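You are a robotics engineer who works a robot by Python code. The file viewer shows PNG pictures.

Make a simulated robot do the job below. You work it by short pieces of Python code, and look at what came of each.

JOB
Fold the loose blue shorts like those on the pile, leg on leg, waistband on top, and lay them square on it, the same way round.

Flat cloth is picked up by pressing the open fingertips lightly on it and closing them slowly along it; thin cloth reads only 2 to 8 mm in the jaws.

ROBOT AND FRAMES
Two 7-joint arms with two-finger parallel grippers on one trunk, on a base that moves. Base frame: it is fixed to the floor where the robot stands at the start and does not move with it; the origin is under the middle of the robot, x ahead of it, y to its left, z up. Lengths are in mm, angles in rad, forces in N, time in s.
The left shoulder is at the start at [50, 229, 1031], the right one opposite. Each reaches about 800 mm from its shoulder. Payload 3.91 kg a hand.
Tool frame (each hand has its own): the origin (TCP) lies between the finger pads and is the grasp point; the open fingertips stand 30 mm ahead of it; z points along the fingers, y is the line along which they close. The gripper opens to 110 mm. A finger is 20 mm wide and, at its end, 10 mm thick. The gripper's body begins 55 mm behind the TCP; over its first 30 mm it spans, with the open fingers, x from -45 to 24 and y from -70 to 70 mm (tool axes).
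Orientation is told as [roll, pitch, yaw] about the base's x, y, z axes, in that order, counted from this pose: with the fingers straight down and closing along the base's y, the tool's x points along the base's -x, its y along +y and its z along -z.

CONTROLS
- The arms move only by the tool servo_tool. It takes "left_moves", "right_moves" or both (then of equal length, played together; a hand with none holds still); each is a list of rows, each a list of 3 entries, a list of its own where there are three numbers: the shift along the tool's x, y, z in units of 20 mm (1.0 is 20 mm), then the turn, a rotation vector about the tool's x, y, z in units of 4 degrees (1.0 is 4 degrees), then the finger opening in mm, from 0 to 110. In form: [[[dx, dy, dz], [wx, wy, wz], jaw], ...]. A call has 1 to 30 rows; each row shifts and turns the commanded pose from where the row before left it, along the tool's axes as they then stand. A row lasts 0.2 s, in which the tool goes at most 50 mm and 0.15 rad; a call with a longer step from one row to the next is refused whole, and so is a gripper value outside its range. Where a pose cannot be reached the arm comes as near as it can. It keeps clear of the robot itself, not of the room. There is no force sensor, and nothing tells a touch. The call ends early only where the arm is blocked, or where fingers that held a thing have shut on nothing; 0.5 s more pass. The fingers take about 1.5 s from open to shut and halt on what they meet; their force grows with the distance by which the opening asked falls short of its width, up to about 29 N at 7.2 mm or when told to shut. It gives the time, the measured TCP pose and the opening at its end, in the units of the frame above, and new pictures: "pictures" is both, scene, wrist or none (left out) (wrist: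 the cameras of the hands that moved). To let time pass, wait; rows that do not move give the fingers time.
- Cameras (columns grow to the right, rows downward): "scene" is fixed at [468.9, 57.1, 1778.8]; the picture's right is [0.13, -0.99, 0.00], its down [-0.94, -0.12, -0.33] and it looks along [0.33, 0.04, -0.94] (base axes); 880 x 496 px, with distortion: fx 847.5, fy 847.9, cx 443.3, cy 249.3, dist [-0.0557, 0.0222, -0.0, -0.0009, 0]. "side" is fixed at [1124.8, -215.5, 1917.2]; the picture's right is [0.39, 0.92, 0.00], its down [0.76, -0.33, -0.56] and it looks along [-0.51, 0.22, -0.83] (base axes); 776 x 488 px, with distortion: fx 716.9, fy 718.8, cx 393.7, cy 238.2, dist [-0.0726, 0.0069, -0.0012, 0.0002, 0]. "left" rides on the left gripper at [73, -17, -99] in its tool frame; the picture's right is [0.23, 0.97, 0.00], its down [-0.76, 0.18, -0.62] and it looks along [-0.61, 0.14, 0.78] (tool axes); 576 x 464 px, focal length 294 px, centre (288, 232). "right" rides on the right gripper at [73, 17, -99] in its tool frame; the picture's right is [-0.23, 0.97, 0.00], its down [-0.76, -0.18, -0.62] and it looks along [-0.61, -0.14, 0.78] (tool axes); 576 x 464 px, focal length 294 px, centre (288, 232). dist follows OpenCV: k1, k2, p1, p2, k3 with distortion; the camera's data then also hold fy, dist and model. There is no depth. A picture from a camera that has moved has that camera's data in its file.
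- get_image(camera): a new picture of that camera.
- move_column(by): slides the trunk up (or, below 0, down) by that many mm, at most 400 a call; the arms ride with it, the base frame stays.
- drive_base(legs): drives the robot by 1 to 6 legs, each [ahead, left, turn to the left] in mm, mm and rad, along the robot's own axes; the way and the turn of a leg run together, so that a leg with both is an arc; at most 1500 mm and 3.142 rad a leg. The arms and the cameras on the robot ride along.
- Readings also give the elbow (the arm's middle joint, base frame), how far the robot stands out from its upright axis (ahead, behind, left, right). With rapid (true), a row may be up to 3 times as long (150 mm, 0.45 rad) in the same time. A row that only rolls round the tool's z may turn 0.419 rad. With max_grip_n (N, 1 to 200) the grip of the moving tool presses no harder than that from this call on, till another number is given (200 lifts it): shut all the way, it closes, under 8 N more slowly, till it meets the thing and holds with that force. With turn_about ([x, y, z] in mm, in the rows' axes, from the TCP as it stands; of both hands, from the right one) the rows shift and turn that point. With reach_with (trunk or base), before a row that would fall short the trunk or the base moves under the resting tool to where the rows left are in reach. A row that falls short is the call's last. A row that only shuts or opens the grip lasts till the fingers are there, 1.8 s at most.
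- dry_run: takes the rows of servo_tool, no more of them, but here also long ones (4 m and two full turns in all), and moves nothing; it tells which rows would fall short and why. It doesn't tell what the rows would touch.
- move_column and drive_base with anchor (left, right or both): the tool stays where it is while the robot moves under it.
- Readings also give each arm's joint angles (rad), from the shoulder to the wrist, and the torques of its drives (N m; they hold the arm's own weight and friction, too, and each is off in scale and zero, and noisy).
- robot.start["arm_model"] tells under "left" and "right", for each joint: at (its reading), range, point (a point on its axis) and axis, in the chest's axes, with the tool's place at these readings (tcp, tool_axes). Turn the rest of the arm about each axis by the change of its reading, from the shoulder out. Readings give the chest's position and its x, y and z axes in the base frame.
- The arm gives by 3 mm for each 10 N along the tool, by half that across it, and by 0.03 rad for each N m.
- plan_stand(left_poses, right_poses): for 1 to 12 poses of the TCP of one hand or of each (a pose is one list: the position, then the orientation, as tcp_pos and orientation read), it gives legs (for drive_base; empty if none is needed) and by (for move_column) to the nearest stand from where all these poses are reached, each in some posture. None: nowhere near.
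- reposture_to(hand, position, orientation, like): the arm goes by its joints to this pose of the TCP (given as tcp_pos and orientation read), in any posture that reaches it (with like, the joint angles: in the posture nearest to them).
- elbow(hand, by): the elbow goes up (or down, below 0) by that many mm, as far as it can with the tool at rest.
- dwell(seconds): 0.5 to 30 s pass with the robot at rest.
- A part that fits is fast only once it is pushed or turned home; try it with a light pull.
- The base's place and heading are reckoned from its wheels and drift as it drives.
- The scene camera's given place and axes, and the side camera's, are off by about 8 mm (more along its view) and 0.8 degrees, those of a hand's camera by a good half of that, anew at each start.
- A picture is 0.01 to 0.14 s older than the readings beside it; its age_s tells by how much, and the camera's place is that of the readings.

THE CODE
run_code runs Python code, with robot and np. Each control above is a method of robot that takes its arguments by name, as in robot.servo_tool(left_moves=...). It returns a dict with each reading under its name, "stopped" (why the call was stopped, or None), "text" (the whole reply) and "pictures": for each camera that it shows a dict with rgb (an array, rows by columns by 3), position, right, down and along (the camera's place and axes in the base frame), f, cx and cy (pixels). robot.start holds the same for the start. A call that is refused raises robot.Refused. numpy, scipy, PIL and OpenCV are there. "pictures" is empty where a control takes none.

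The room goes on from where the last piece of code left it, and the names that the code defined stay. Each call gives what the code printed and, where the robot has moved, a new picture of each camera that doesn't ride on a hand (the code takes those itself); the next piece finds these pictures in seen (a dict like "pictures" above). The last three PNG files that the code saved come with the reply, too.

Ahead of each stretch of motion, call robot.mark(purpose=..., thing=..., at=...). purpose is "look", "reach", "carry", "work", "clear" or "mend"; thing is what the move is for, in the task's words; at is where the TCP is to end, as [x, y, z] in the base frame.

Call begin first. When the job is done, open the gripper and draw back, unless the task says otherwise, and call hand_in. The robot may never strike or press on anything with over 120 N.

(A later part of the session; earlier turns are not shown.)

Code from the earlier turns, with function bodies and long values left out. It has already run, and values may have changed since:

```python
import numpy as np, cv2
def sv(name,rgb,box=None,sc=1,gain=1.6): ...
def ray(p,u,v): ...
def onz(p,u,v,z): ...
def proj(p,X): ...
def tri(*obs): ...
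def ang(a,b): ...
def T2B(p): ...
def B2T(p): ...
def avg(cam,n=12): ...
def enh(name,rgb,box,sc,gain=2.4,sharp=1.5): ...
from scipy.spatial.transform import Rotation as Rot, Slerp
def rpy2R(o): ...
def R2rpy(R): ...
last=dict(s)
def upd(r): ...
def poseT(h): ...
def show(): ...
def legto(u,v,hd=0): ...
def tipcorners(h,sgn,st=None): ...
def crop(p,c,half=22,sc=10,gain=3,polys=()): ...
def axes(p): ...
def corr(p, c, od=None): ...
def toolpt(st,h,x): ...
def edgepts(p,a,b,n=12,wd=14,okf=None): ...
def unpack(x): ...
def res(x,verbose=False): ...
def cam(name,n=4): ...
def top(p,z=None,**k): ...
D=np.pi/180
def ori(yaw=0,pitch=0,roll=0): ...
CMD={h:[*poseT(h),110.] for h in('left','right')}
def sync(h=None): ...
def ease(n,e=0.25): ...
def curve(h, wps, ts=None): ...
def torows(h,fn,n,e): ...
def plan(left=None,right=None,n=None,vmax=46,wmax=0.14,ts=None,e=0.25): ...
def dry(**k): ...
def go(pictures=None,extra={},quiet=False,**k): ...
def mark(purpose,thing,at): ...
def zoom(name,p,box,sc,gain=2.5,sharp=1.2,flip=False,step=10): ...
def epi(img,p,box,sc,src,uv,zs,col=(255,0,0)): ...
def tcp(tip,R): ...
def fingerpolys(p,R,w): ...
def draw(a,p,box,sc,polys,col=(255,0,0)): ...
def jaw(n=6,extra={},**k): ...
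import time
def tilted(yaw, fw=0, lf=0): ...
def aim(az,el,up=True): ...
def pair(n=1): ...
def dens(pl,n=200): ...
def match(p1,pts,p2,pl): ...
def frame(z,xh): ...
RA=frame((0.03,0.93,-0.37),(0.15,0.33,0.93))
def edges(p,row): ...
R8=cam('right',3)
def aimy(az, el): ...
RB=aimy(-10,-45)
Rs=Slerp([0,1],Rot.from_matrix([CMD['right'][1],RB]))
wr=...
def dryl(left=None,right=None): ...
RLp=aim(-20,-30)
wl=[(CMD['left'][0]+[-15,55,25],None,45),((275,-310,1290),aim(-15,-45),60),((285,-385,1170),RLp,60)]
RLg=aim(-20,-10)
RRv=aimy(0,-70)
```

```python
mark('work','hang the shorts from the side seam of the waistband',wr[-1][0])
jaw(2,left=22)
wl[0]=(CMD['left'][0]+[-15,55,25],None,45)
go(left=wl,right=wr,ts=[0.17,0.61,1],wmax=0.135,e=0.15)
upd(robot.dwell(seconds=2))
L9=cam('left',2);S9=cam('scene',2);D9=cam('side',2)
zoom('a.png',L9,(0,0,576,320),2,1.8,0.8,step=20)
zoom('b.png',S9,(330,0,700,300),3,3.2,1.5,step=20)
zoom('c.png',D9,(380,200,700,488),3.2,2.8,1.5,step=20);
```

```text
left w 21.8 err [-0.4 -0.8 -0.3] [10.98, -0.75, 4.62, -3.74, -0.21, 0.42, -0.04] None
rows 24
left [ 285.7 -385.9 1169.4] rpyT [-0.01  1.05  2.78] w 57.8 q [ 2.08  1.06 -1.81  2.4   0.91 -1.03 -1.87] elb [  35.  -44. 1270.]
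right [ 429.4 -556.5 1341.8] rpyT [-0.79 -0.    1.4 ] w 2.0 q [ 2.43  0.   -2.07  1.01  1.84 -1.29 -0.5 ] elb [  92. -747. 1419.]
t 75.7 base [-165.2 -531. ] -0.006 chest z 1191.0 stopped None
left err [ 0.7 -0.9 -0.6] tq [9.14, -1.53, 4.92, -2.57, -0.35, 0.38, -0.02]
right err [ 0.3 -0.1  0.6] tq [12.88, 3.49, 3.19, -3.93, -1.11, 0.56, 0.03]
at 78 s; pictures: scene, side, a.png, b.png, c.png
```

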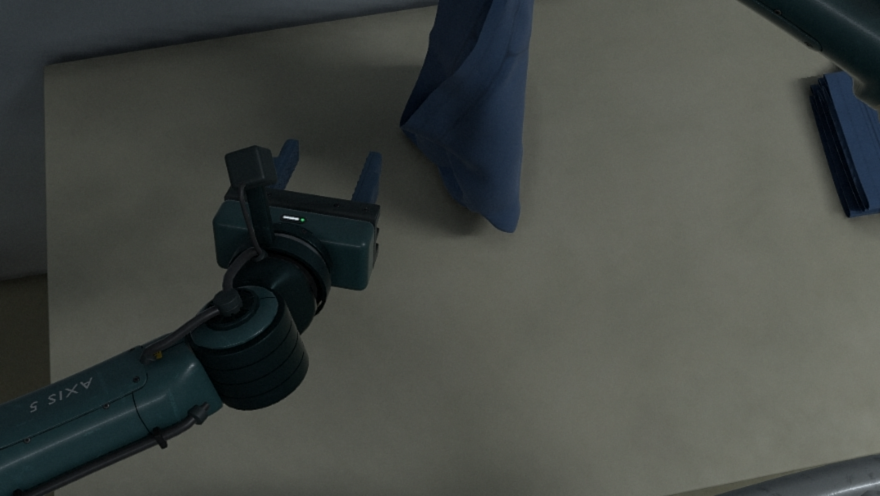

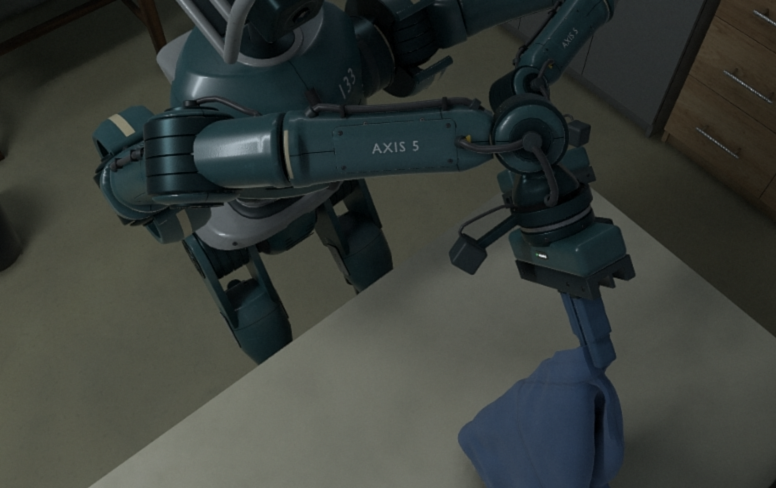

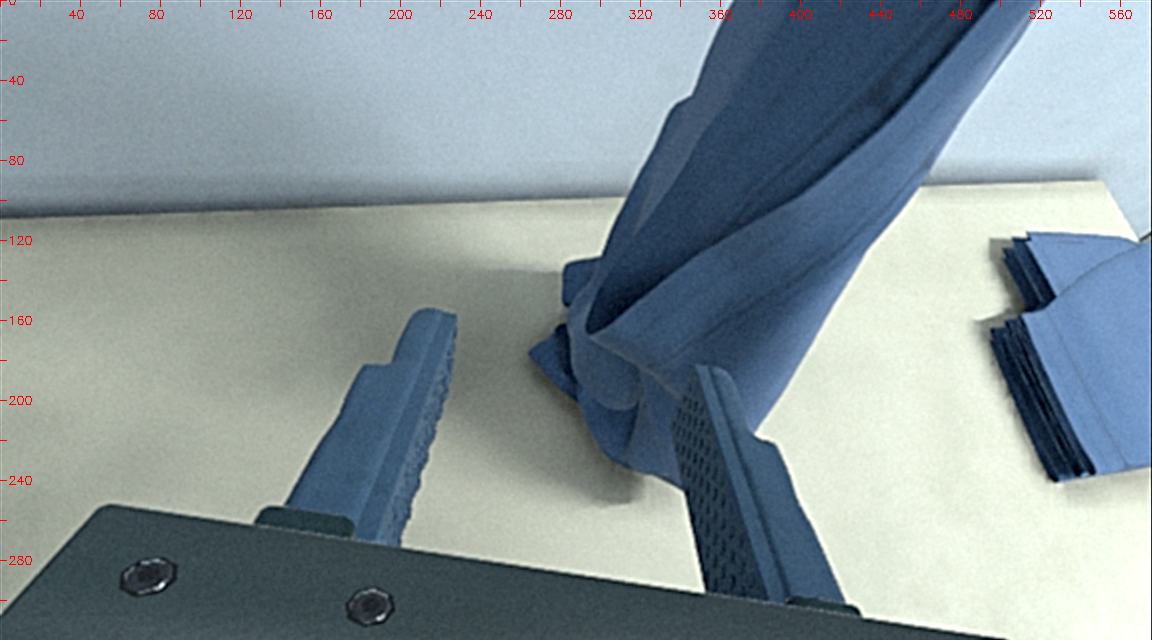

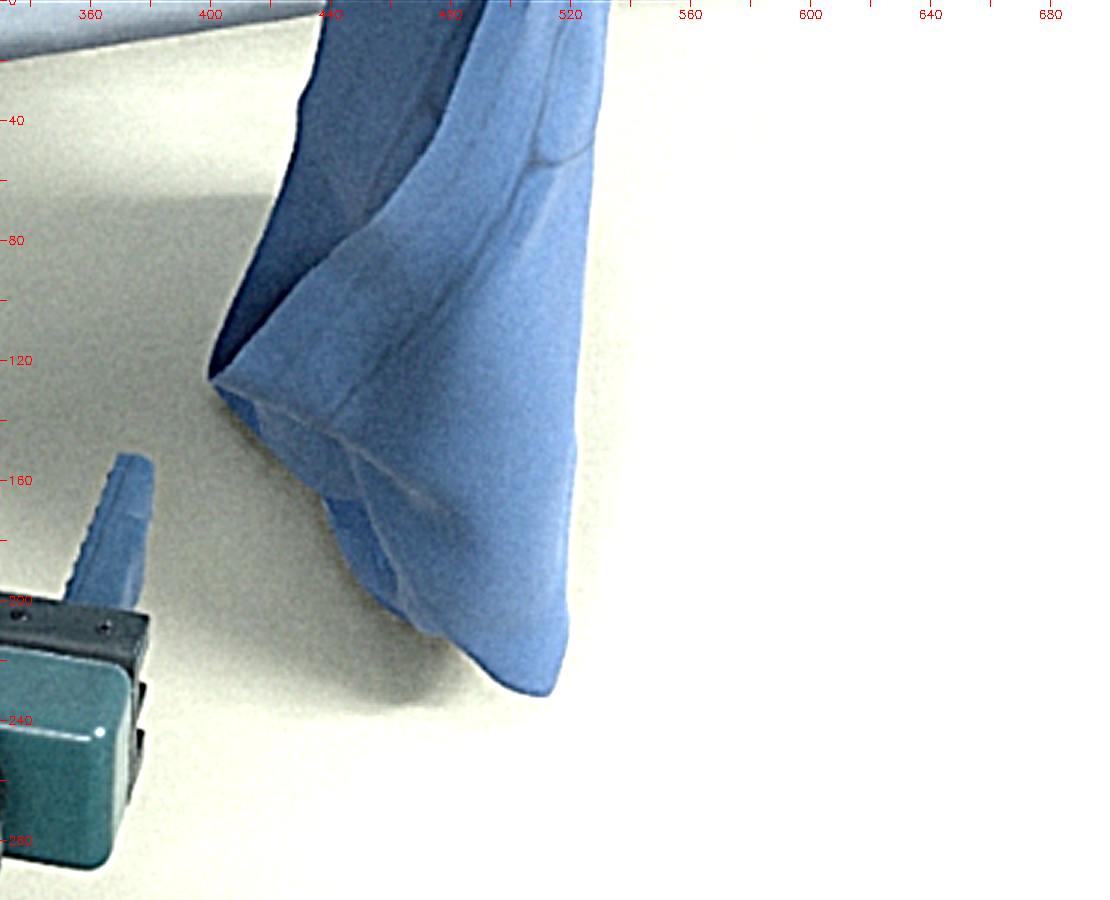

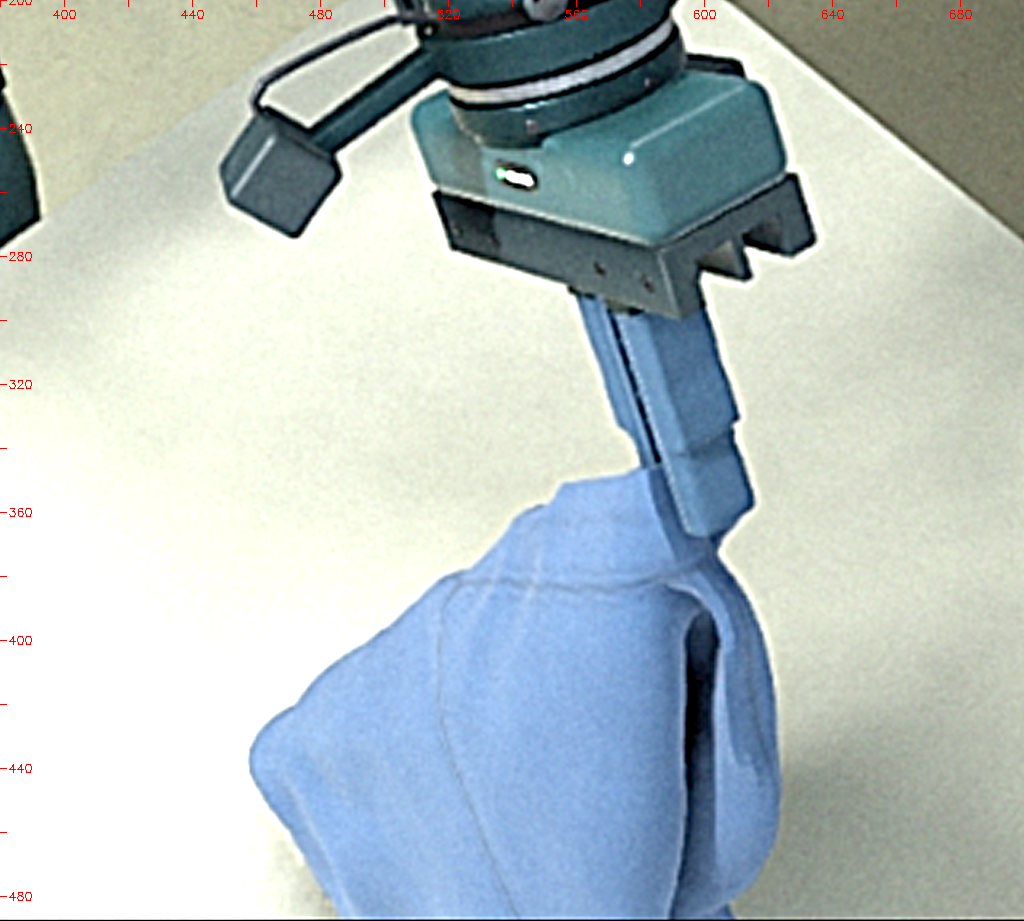

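```python
b1=cam('left',1);time.sleep(1);L9=cam('left',6);S9=cam('scene',6);R9=cam('right',3)
zoom('a.png',L9,(250,60,450,250),5,2.6,1.2,step=10)
zoom('b.png',S9,(380,20,540,240),5,3.6,1.5,step=10)
zoom('c.png',L9,(480,80,576,260),6,1.8,1.2,step=10)
print(np.abs(b1['rgb']-L9['rgb'])[100:200,280:400].mean())
X,e=tri((S9,400,126),(L9,293,167));print(B2T(X),e)
Lpile=L9
```

```text
1.349801
[ 404.81898271 -456.13766877 1007.3       ] [6.3, 6.3]
at 78 s; pictures: a.png, b.png, c.png
```

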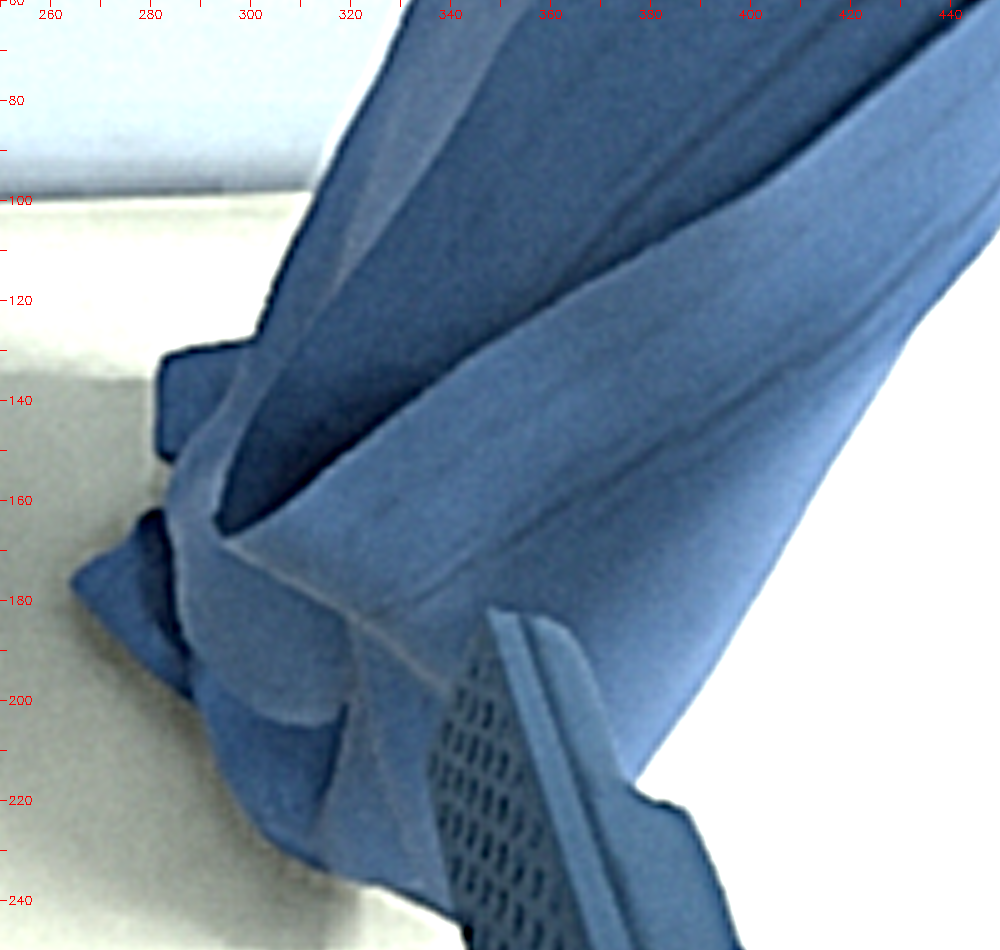

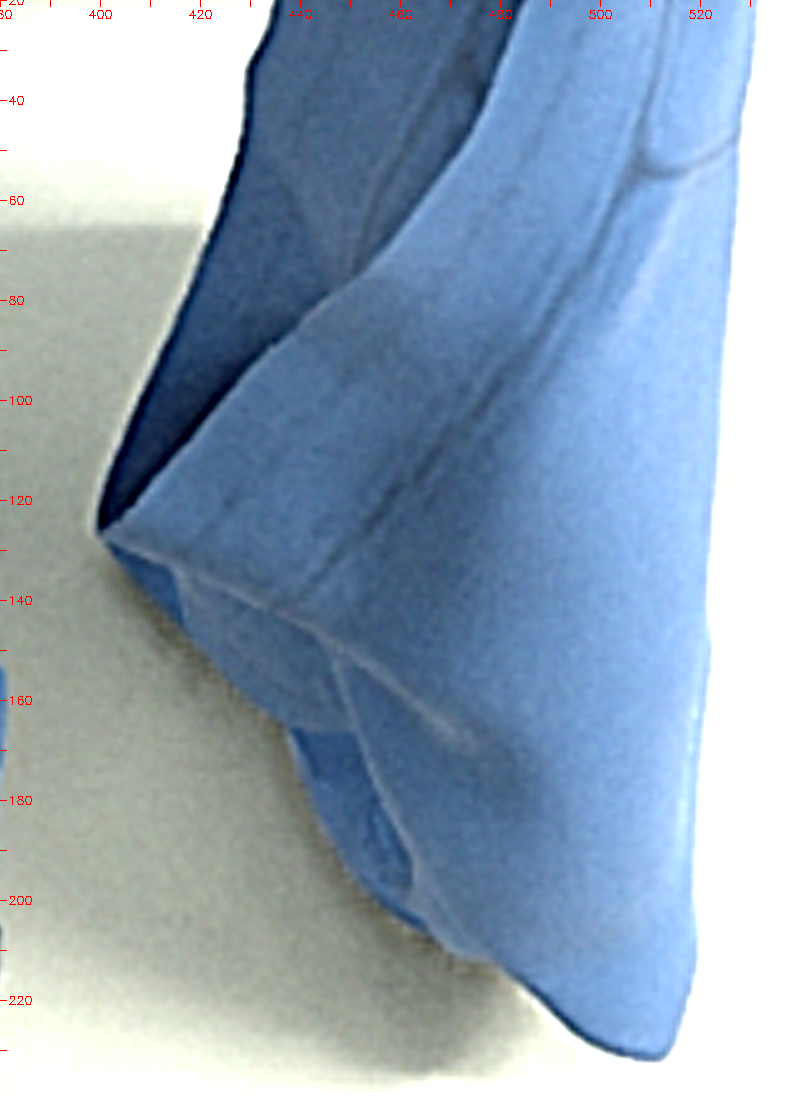

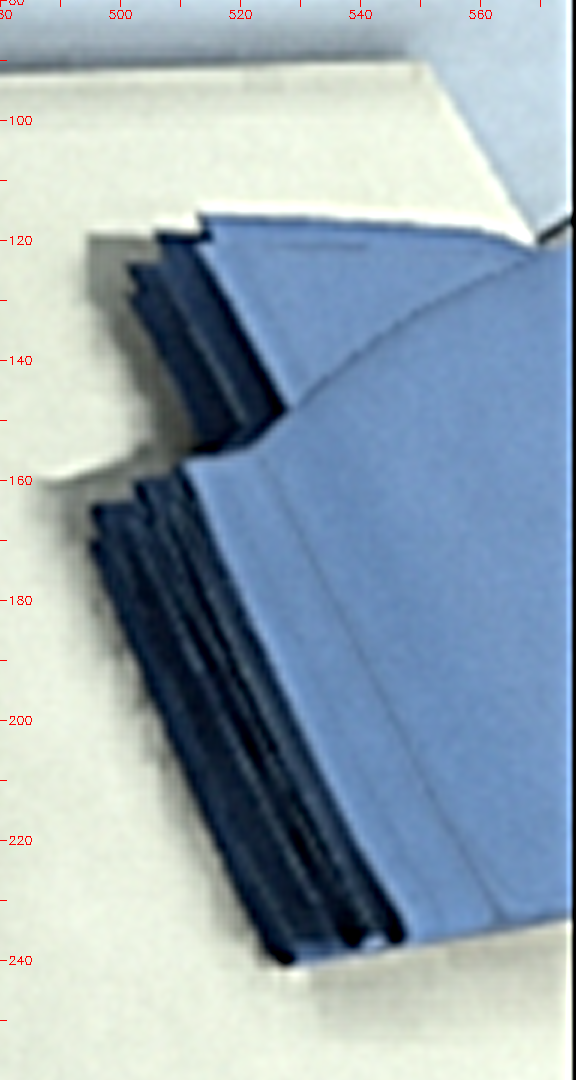

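```python
RLg=aim(-92,-15)
w=[((345,-350,1100),aim(-55,-24),56),((412,-345,1015),RLg,50)]
dryl(left=w+[((415,-455,990),RLg)])
mark('reach','other side of the waistband',(415,-455,992))
go(left=w,e=0.2)
L10=cam('left',5);S10=cam('scene',5);D10=cam('side',3)
zoom('a.png',L10,(130,0,450,260),3.6,2.2,1.0,step=10)
zoom('b.png',S10,(260,20,540,240),4,3.4,1.5,step=10);
```

```text
left hand would fall short: row 1, 2, 3 (row 1: joint 7 at its end (1 is at the shoulder); short by 22.0 mm and 0.14 rad; another posture of the arm reaches the last pose; with reach_with the robot looks for a place from which the rows are in reach)
rows 12
left [ 331.2 -355.8 1116.7] rpyT [0.02 1.13 2.35] w 57.8 q [ 2.1   1.19 -2.16  2.1   1.58 -0.27 -3.01] elb [ 1.000e+00 -2.300e+01  1.247e+03]
right [ 429.4 -556.6 1341.7] rpyT [-0.79  0.    1.4 ] w 2.0 q [ 2.43  0.   -2.07  1.01  1.84 -1.29 -0.5 ] elb [  92. -747. 1419.]
t 79.6 base [-165.2 -531. ] -0.006 chest z 1190.8 stopped None
left err [-80.8 -10.8 101.7] tq [9.91, -2.34, 6.2, -1.0, -0.05, 1.0, 0.06]
at 80 s; pictures: scene, side, a.png, b.png
```

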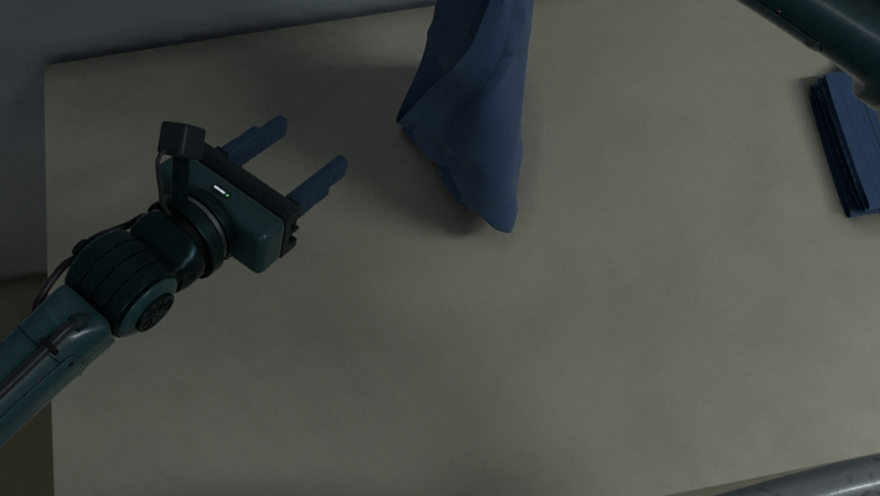

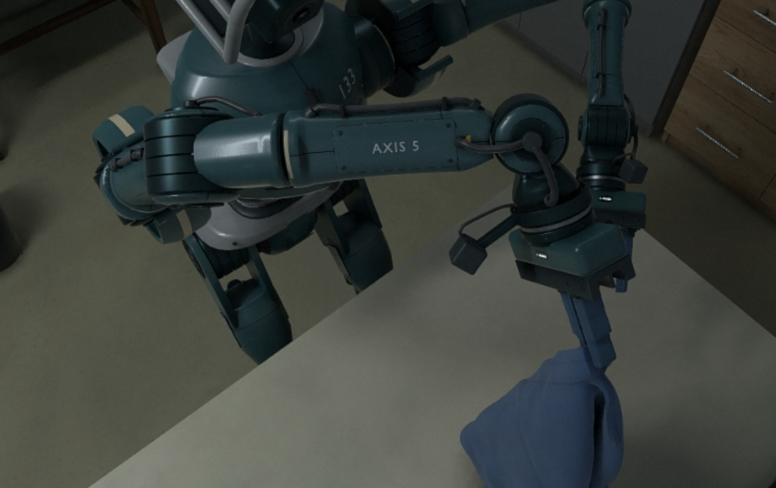

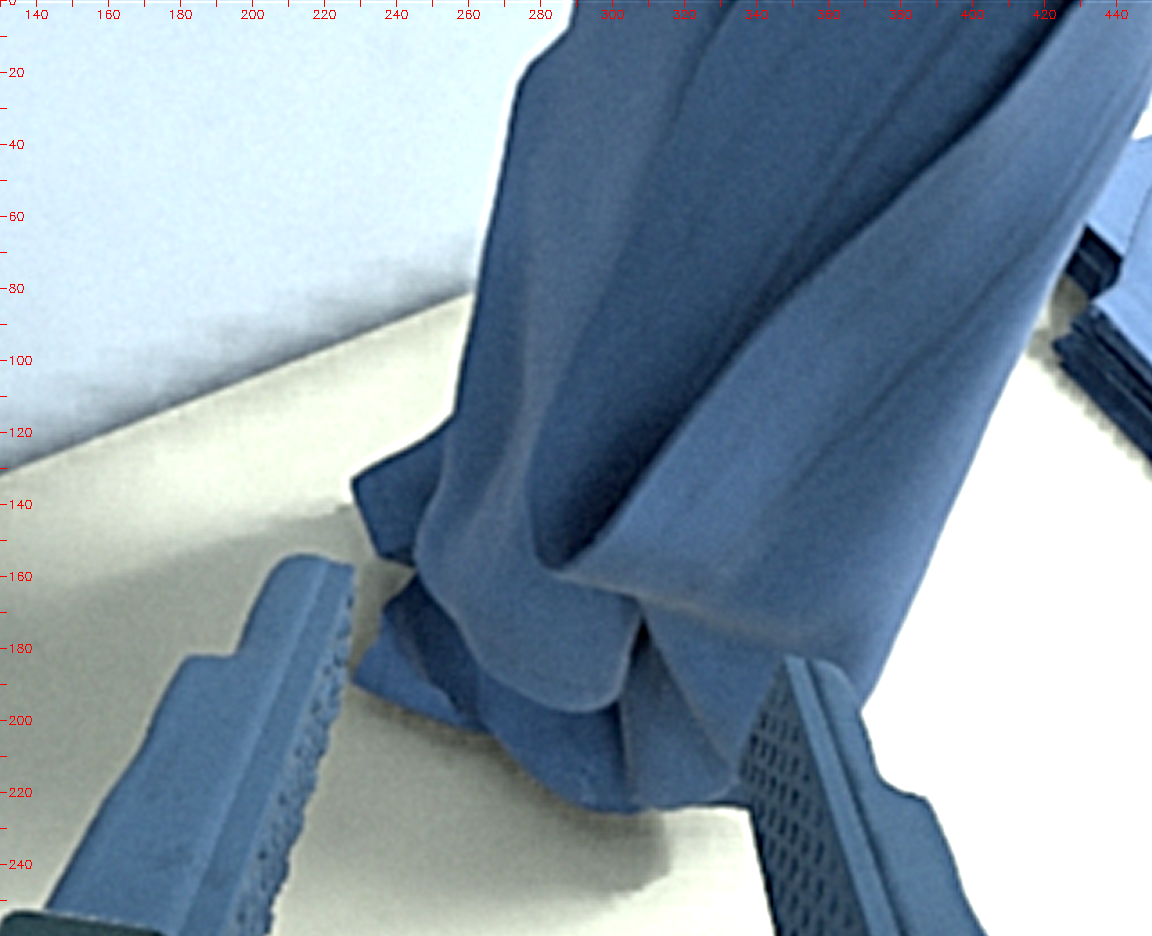

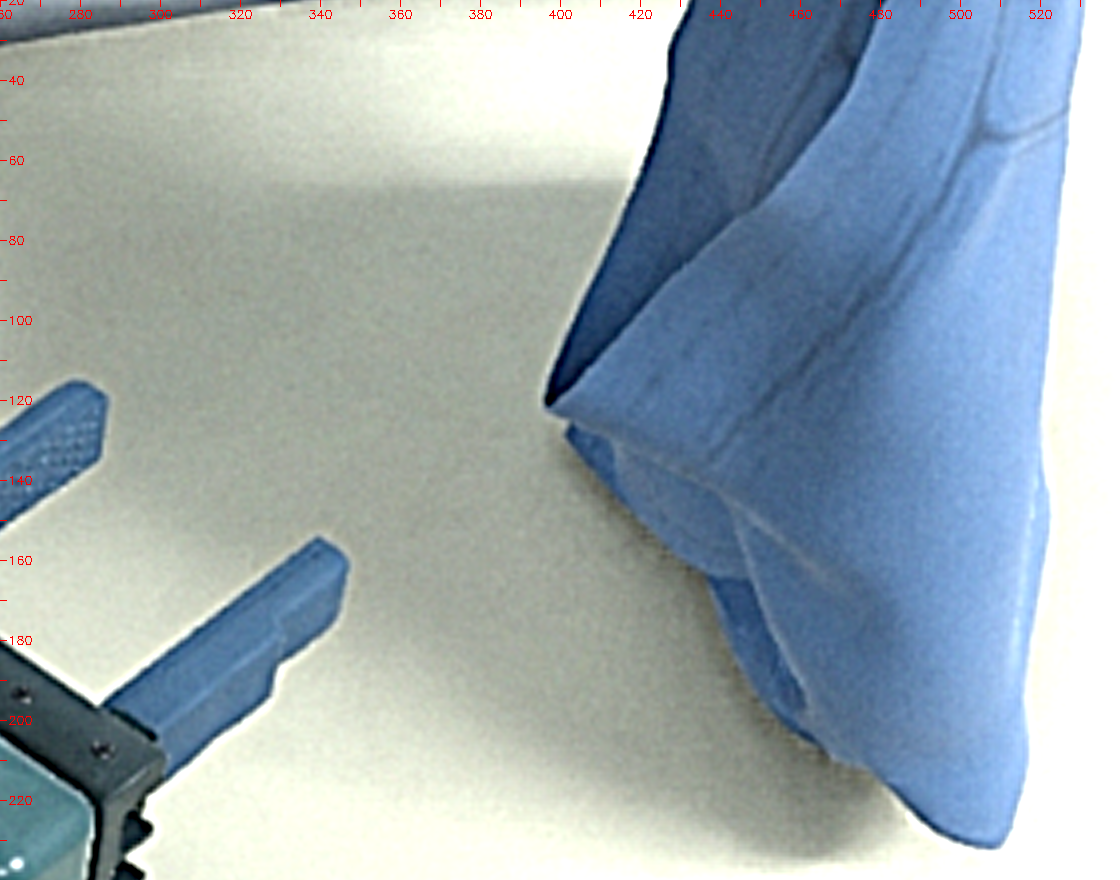

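```python
sync('left');CMD['left'][2]=57.
def go(pictures=None,extra={},quiet=False,check=True,**k):
    out=plan(**k);n=len(list(out.values())[0][0]);assert n<=30,n
    kw={h+'_moves':o[0] for h,o in out.items()}
    if check:
        t=robot.dry_run(**kw)['text'];assert t.startswith('every row is in reach'),t
    kw.update(extra)
    if pictures:kw['pictures']=pictures
    r=upd(robot.servo_tool(**kw))
    for h,o in out.items(): CMD[h]=o[1]
    if not quiet:
        print('rows',n);show()
        for h in out: print(h,'err',(poseT(h)[0]-CMD[h][0]).round(1),'tq',last[h+'_joint torques'])
    if r['stopped'] or any(np.linalg.norm(poseT(h)[0]-CMD[h][0])>12 for h in out): print('SHORT/STOPPED',r['text']);sync();raise SystemError('short')
    return r
X,e=tri((S10,397,121.5),(L10,284,158));print(B2T(X),e)
X,e=tri((S10,433,137),(L10,325,168));print(B2T(X),e)
X,e=tri((S10,504,53),(L9,470,75));print(B2T(X),e)
for z in(960,980,1000,1020):print(B2T(onz(S10,397,121.5,z)).round(),B2T(onz(L10,284,158,z)).round())
RLg=aim(-92,-12)
for el in(-10,-3,5):
    w=[((345,-350,1075),aim(-46,el),56),((380,-345,1035),aim(-66,el),54),((412,-345,1010),RLg,50)]
    dry(left=w,e=0.2)
```

```text
[ 411.2847327  -455.47127773 1003.3       ] [5.0, 5.0]
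[ 386.31202461 -489.20929562  997.7       ] [1.7, 1.7]
[ 378.33401355 -548.73316763 1153.9       ] [5.0, 5.0]
[ 429. -457.  960.] [ 439. -488.  960.]
[ 418. -456.  980.] [ 429. -474.  980.]
[ 407. -455. 1000.] [ 419. -460. 1000.]
[ 397. -454. 1020.] [ 408. -446. 1020.]
rows 10
every row is in reach
rows 11
every row is in reach
rows 13
every row is in reach
at 80 s; pictures: scene, side
```

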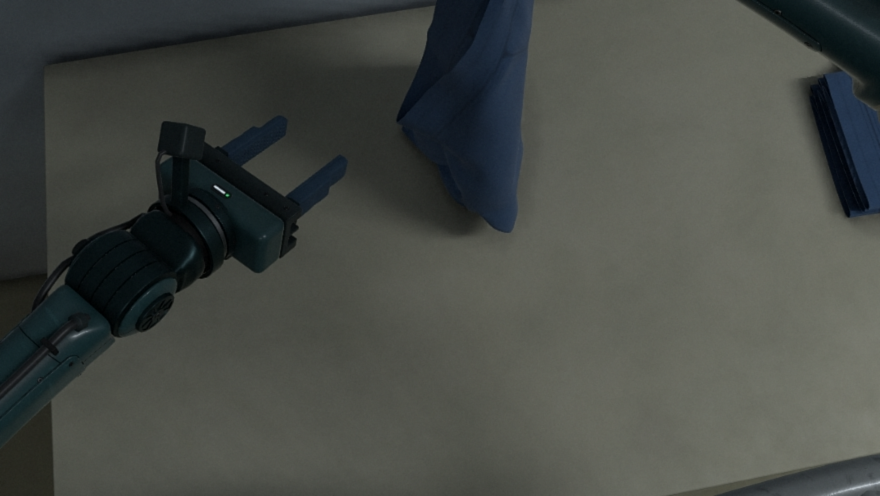

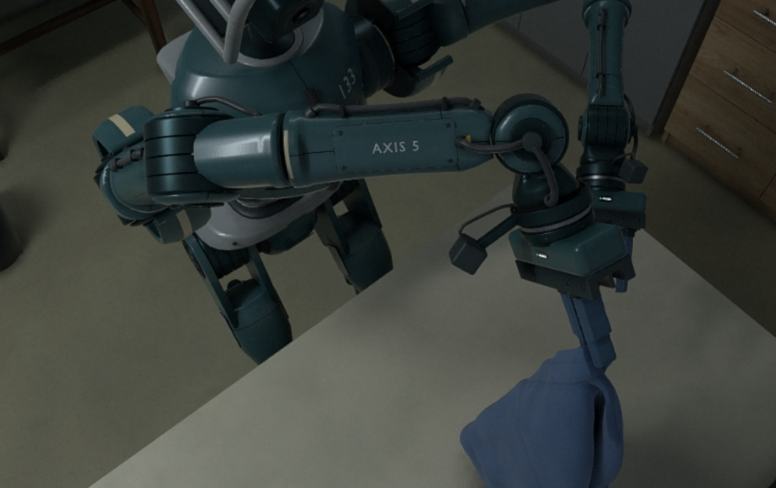

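```python
RLg=aim(-98,-10)
w=[((345,-350,1075),aim(-46,-5),56),((382,-352,1040),aim(-68,-5),54),((417,-378,1024),RLg,50)]
dryl(left=w+[((408,-455,1012),RLg),((260,-560,1120),Slerp([0,1],Rot.from_matrix([RLg,tilted(180,0,-25)]))(0.5).as_matrix()),((120,-680,1290),tilted(180,0,-25))],right=[(None,)]*4+[((470,-610,1320),aimy(-5,-55)),((470,-680,1290),RRv)])
go(left=w,e=0.2)
L10=cam('left',5);S10=cam('scene',5)
zoom('a.png',L10,(130,0,450,260),3.6,2.2,1.0,step=10)
zoom('b.png',S10,(260,20,540,240),4,3.4,1.5,step=10);
```

```text
left hand would fall short: row 6 (row 6: the arm would meet the robot's body; short by 19.0 mm and 0.07 rad; another posture of the arm reaches the last pose; with reach_with the robot looks for a place from which the rows are in reach)
rows 11
left [ 417.4 -378.4 1024. ] rpyT [-0.04  1.39  1.39] w 51.8 q [ 1.5   0.5  -2.07  0.7   0.22  1.5  -1.96] elb [ 162. -172. 1163.]
right [ 429.5 -556.5 1341.6] rpyT [-0.79  0.    1.4 ] w 2.0 q [ 2.43  0.   -2.07  1.01  1.84 -1.29 -0.5 ] elb [  92. -747. 1419.]
t 82.8 base [-165.2 -531. ] -0.006 chest z 1191.3 stopped None
left err [ 0.4 -0.4  0. ] tq [17.72, 0.57, 3.71, -1.82, 0.68, 0.36, -0.02]
at 83 s; pictures: scene, side, a.png, b.png
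```

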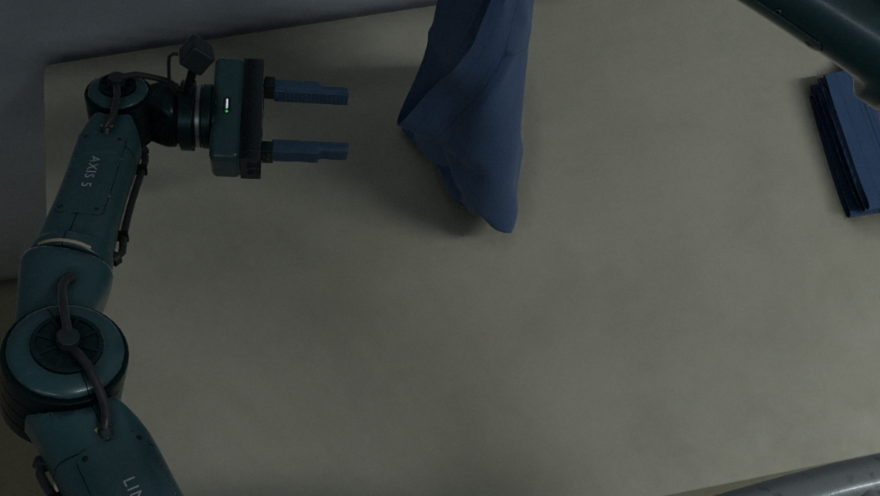

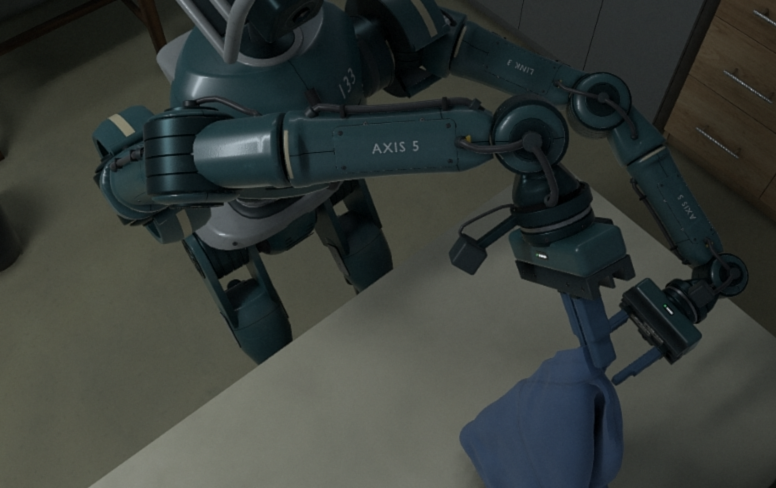

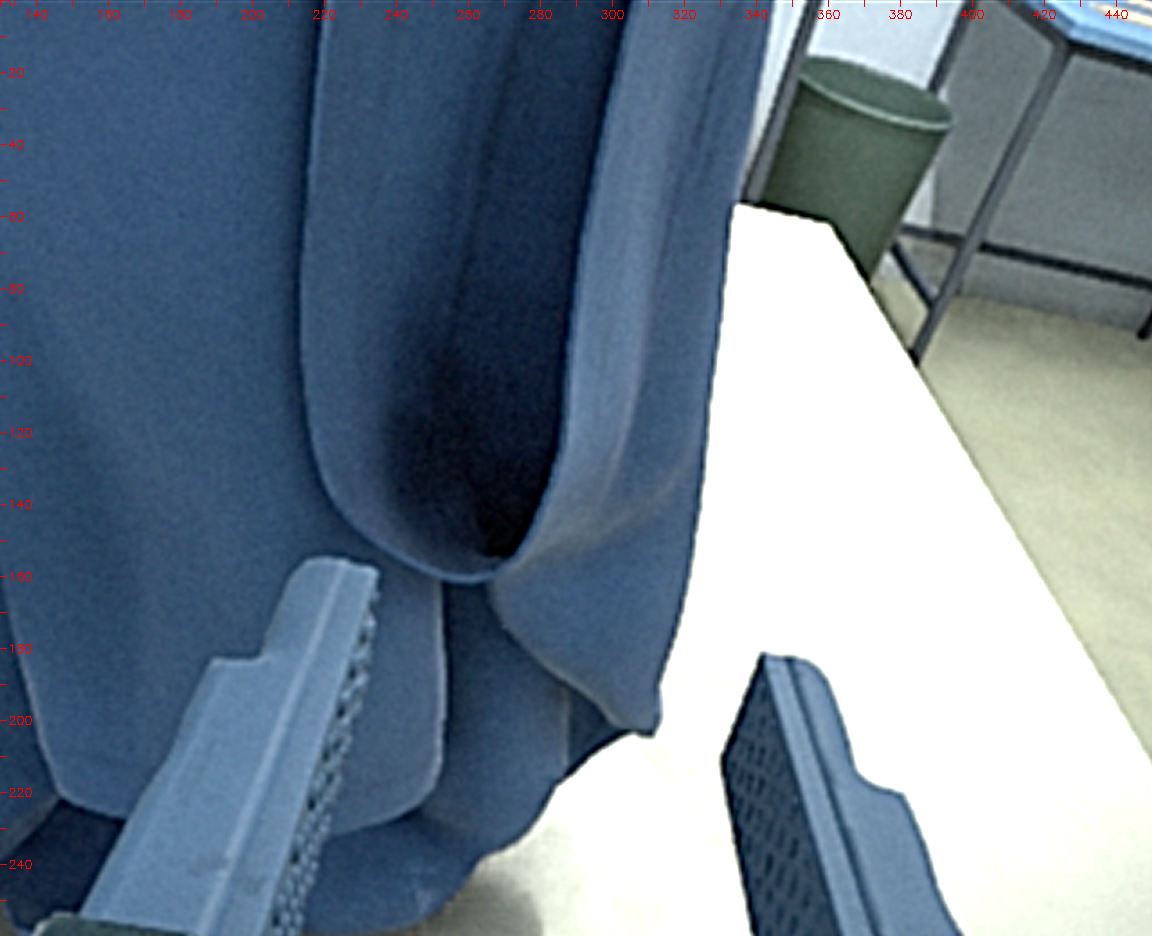

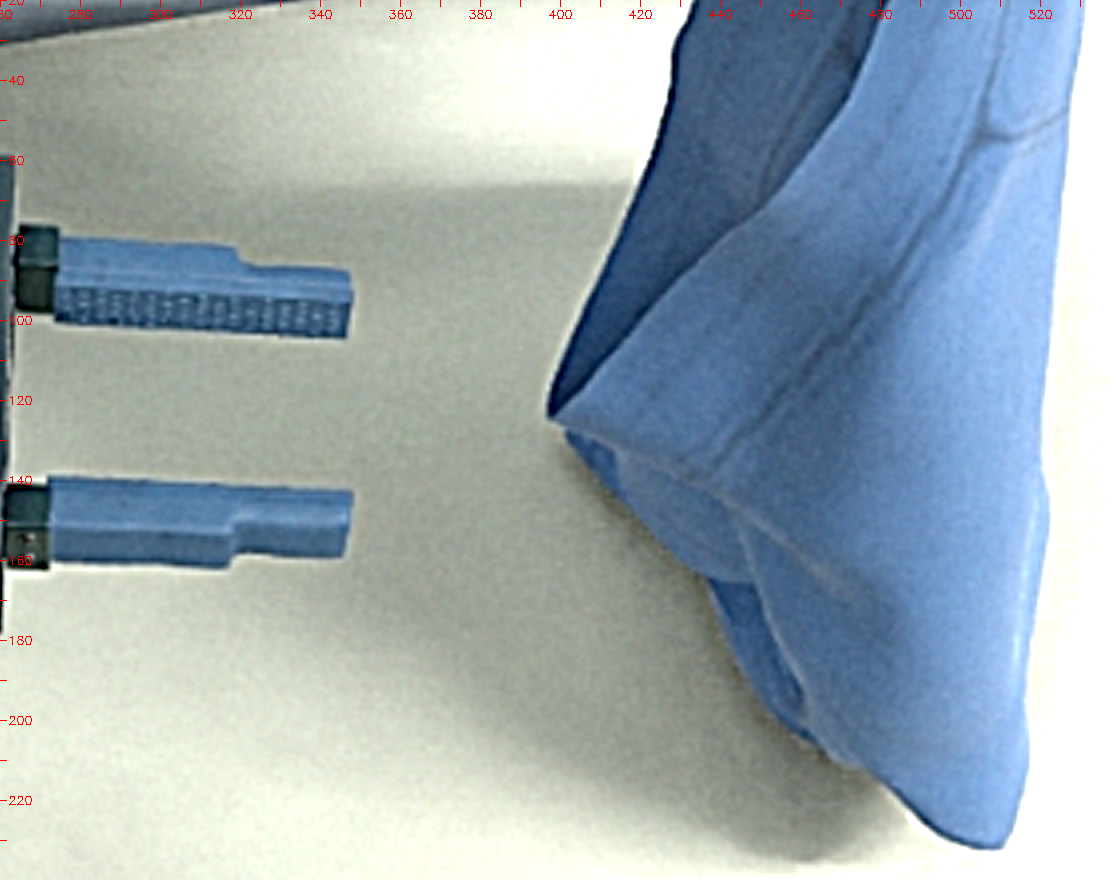

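```python
X,e=tri((S10,397,124),(L10,268,160));print(B2T(X),e)
nearS=[(397,124),(410,112),(425,94),(440,78),(455,64),(470,47),(478,30)]
farS=[(397,124),(398,116),(405,100),(415,80),(423,60),(427,35)]
Nn=match(L10,[(280,143),(287,110),(289,80),(296,40)],S10,nearS)
Ff=match(L10,[(245,159),(228,146),(216,120),(214,90),(216,50)],S10,farS)
pL,RLc=poseT('left')
print('tool coords');print(((np.vstack([B2T(X),Nn,Ff])-pL)@RLc).round(1))
```

```text
[ 412.50959357 -457.30150063  994.4       ] [4.9, 4.9]
(280, 143) [ 409.6 -466.  1006.5] [407. 115.] 0.0
(287, 110) [ 408.1 -475.1 1025.1] [415. 106.] 0.1
(289, 80) [ 409.2 -483.8 1039.9] [423.  96.] 0.1
(296, 40) [ 408.4 -494.  1059. ] [433.  85.] 0.2
(245, 159) [ 431.  -464.9  991.1] [403. 105.] 0.1
(228, 146) [ 442.7 -473.2  994. ] [409.  93.] 0.2
(216, 120) [ 451.7 -482.8 1006.3] [416.  78.] 0.1
(214, 90) [ 454.  -488.5 1023.5] [421.  66.] 0.1
(216, 50) [ 453.9 -492.4 1045.3] [424.  54.] 0.0
tool coords
[[-15.3  -6.1  82.8]
 [ -1.7  -4.5  89.6]
 [ 18.2  -4.5  95.3]
 [ 34.2  -6.9 101. ]
 [ 54.8  -7.7 107.7]
 [-17.8 -25.5  88.3]
 [-13.9 -38.3  94.2]
 [ -0.4 -48.6 100.1]
 [ 17.5 -51.8 102.3]
 [ 39.6 -52.4 102.3]]
at 83 s; pictures: none, as the robot has not moved
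```

```python
p0=CMD['left'][0].copy()
tg=p0+RLg@np.array([-3,-25,89])
mark('reach','other side of the waistband',tg)
go(left=[(p0+RLg@np.array([-2,-23,38]),None,84),(tg,None,84)],n=7)
La=cam('left',2);Sa=cam('scene',2)
zoom('a.png',La,(130,0,450,290),2.6,2.2,1.0,step=10)
zoom('b.png',Sa,(300,20,540,200),4,3.4,1.5,step=10);
```

```text
rows 7
left [ 429.7 -467.7 1005.7] rpyT [-0.03  1.39  1.4 ] w 83.5 q [ 1.46  0.31 -2.08  0.62  0.27  1.39 -1.95] elb [ 181. -228. 1148.]
right [ 429.4 -556.6 1341.7] rpyT [-0.79  0.    1.4 ] w 2.0 q [ 2.43  0.   -2.07  1.01  1.84 -1.29 -0.5 ] elb [  92. -747. 1419.]
t 84.8 base [-165.2 -531. ] -0.006 chest z 1190.8 stopped None
left err [0.1 0.1 0.1] tq [18.26, 0.5, 3.64, -1.94, 0.61, 0.34, -0.03]
at 85 s; pictures: scene, side, a.png, b.png
```

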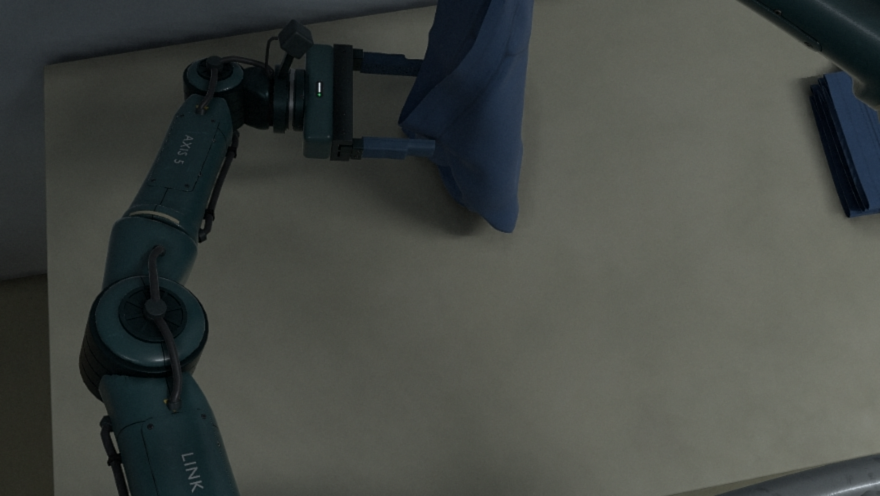

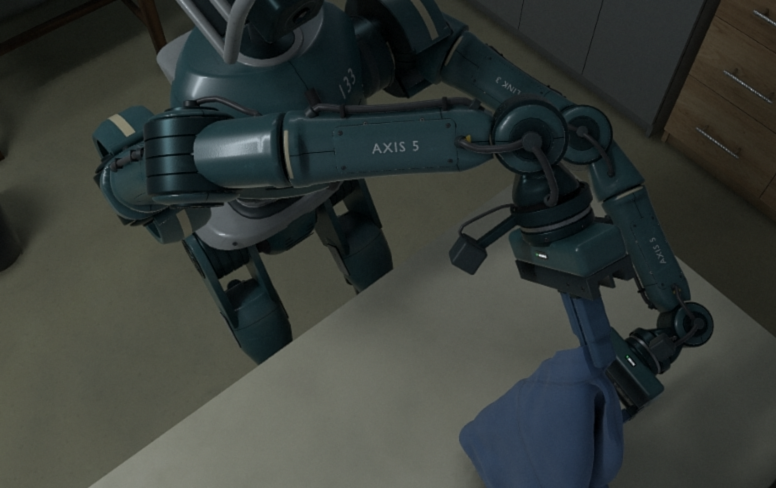

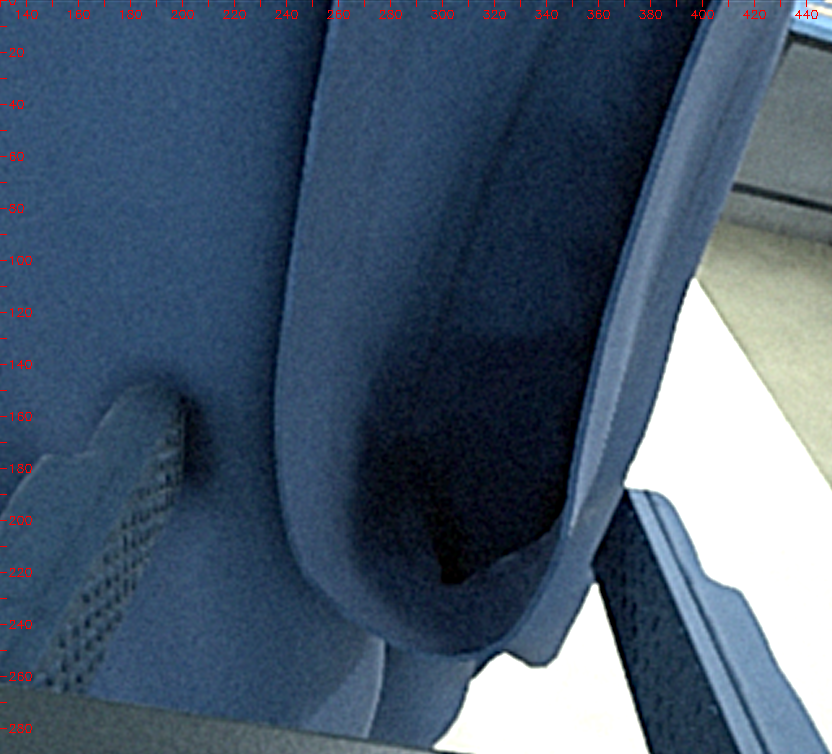

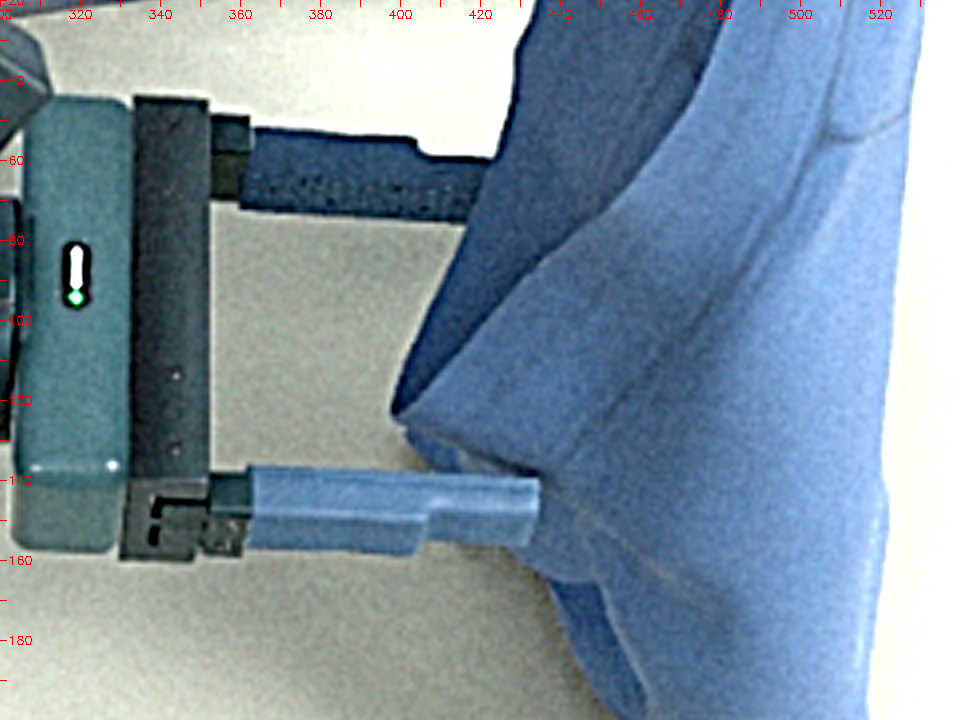

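```python
p0=CMD['left'][0].copy()
go(left=[(p0+RLg@np.array([0,5,-3]),None,50),(p0+RLg@np.array([0,6,-2]),None,0)],n=8,e=0.01,ts=[0.4,1])
La=cam('left',2);Sa=cam('scene',2)
zoom('a.png',La,(130,0,450,290),2.6,2.2,1.0,step=10)
zoom('b.png',Sa,(300,20,540,200),4,3.4,1.5,step=10)
def tipof(h): p,R=poseT(h);return p+30*R[:,2]
print(tipof('left'),tipof('right'),np.linalg.norm(tipof('left')-tipof('right')),np.linalg.norm(poseT('left')[0]+15*poseT('left')[1][:,2]-poseT('right')[0]-18*poseT('right')[1][:,2]))
```

```text
rows 8
left [ 424.7 -465.  1006.2] rpyT [-0.03  1.39  1.4 ] w 3.3 q [ 1.47  0.35 -2.08  0.69  0.27  1.36 -1.96] elb [ 179. -217. 1152.]
right [ 429.4 -556.6 1341.6] rpyT [-0.79  0.    1.4 ] w 2.0 q [ 2.43  0.   -2.07  1.01  1.84 -1.29 -0.5 ] elb [  92. -747. 1419.]
t 92.5 base [-165.2 -531. ] -0.006 chest z 1190.8 stopped None
left err [ 0.7 -0.1  0.3] tq [17.21, -0.07, 3.77, -2.25, 0.53, 0.51, 0.01]
[ 420.56655585 -494.27599096 1000.89688424] [ 450.40719419 -560.26434407 1320.46338277] 327.67006793989833 335.41525284934755
at 93 s; pictures: scene, side, a.png, b.png
```

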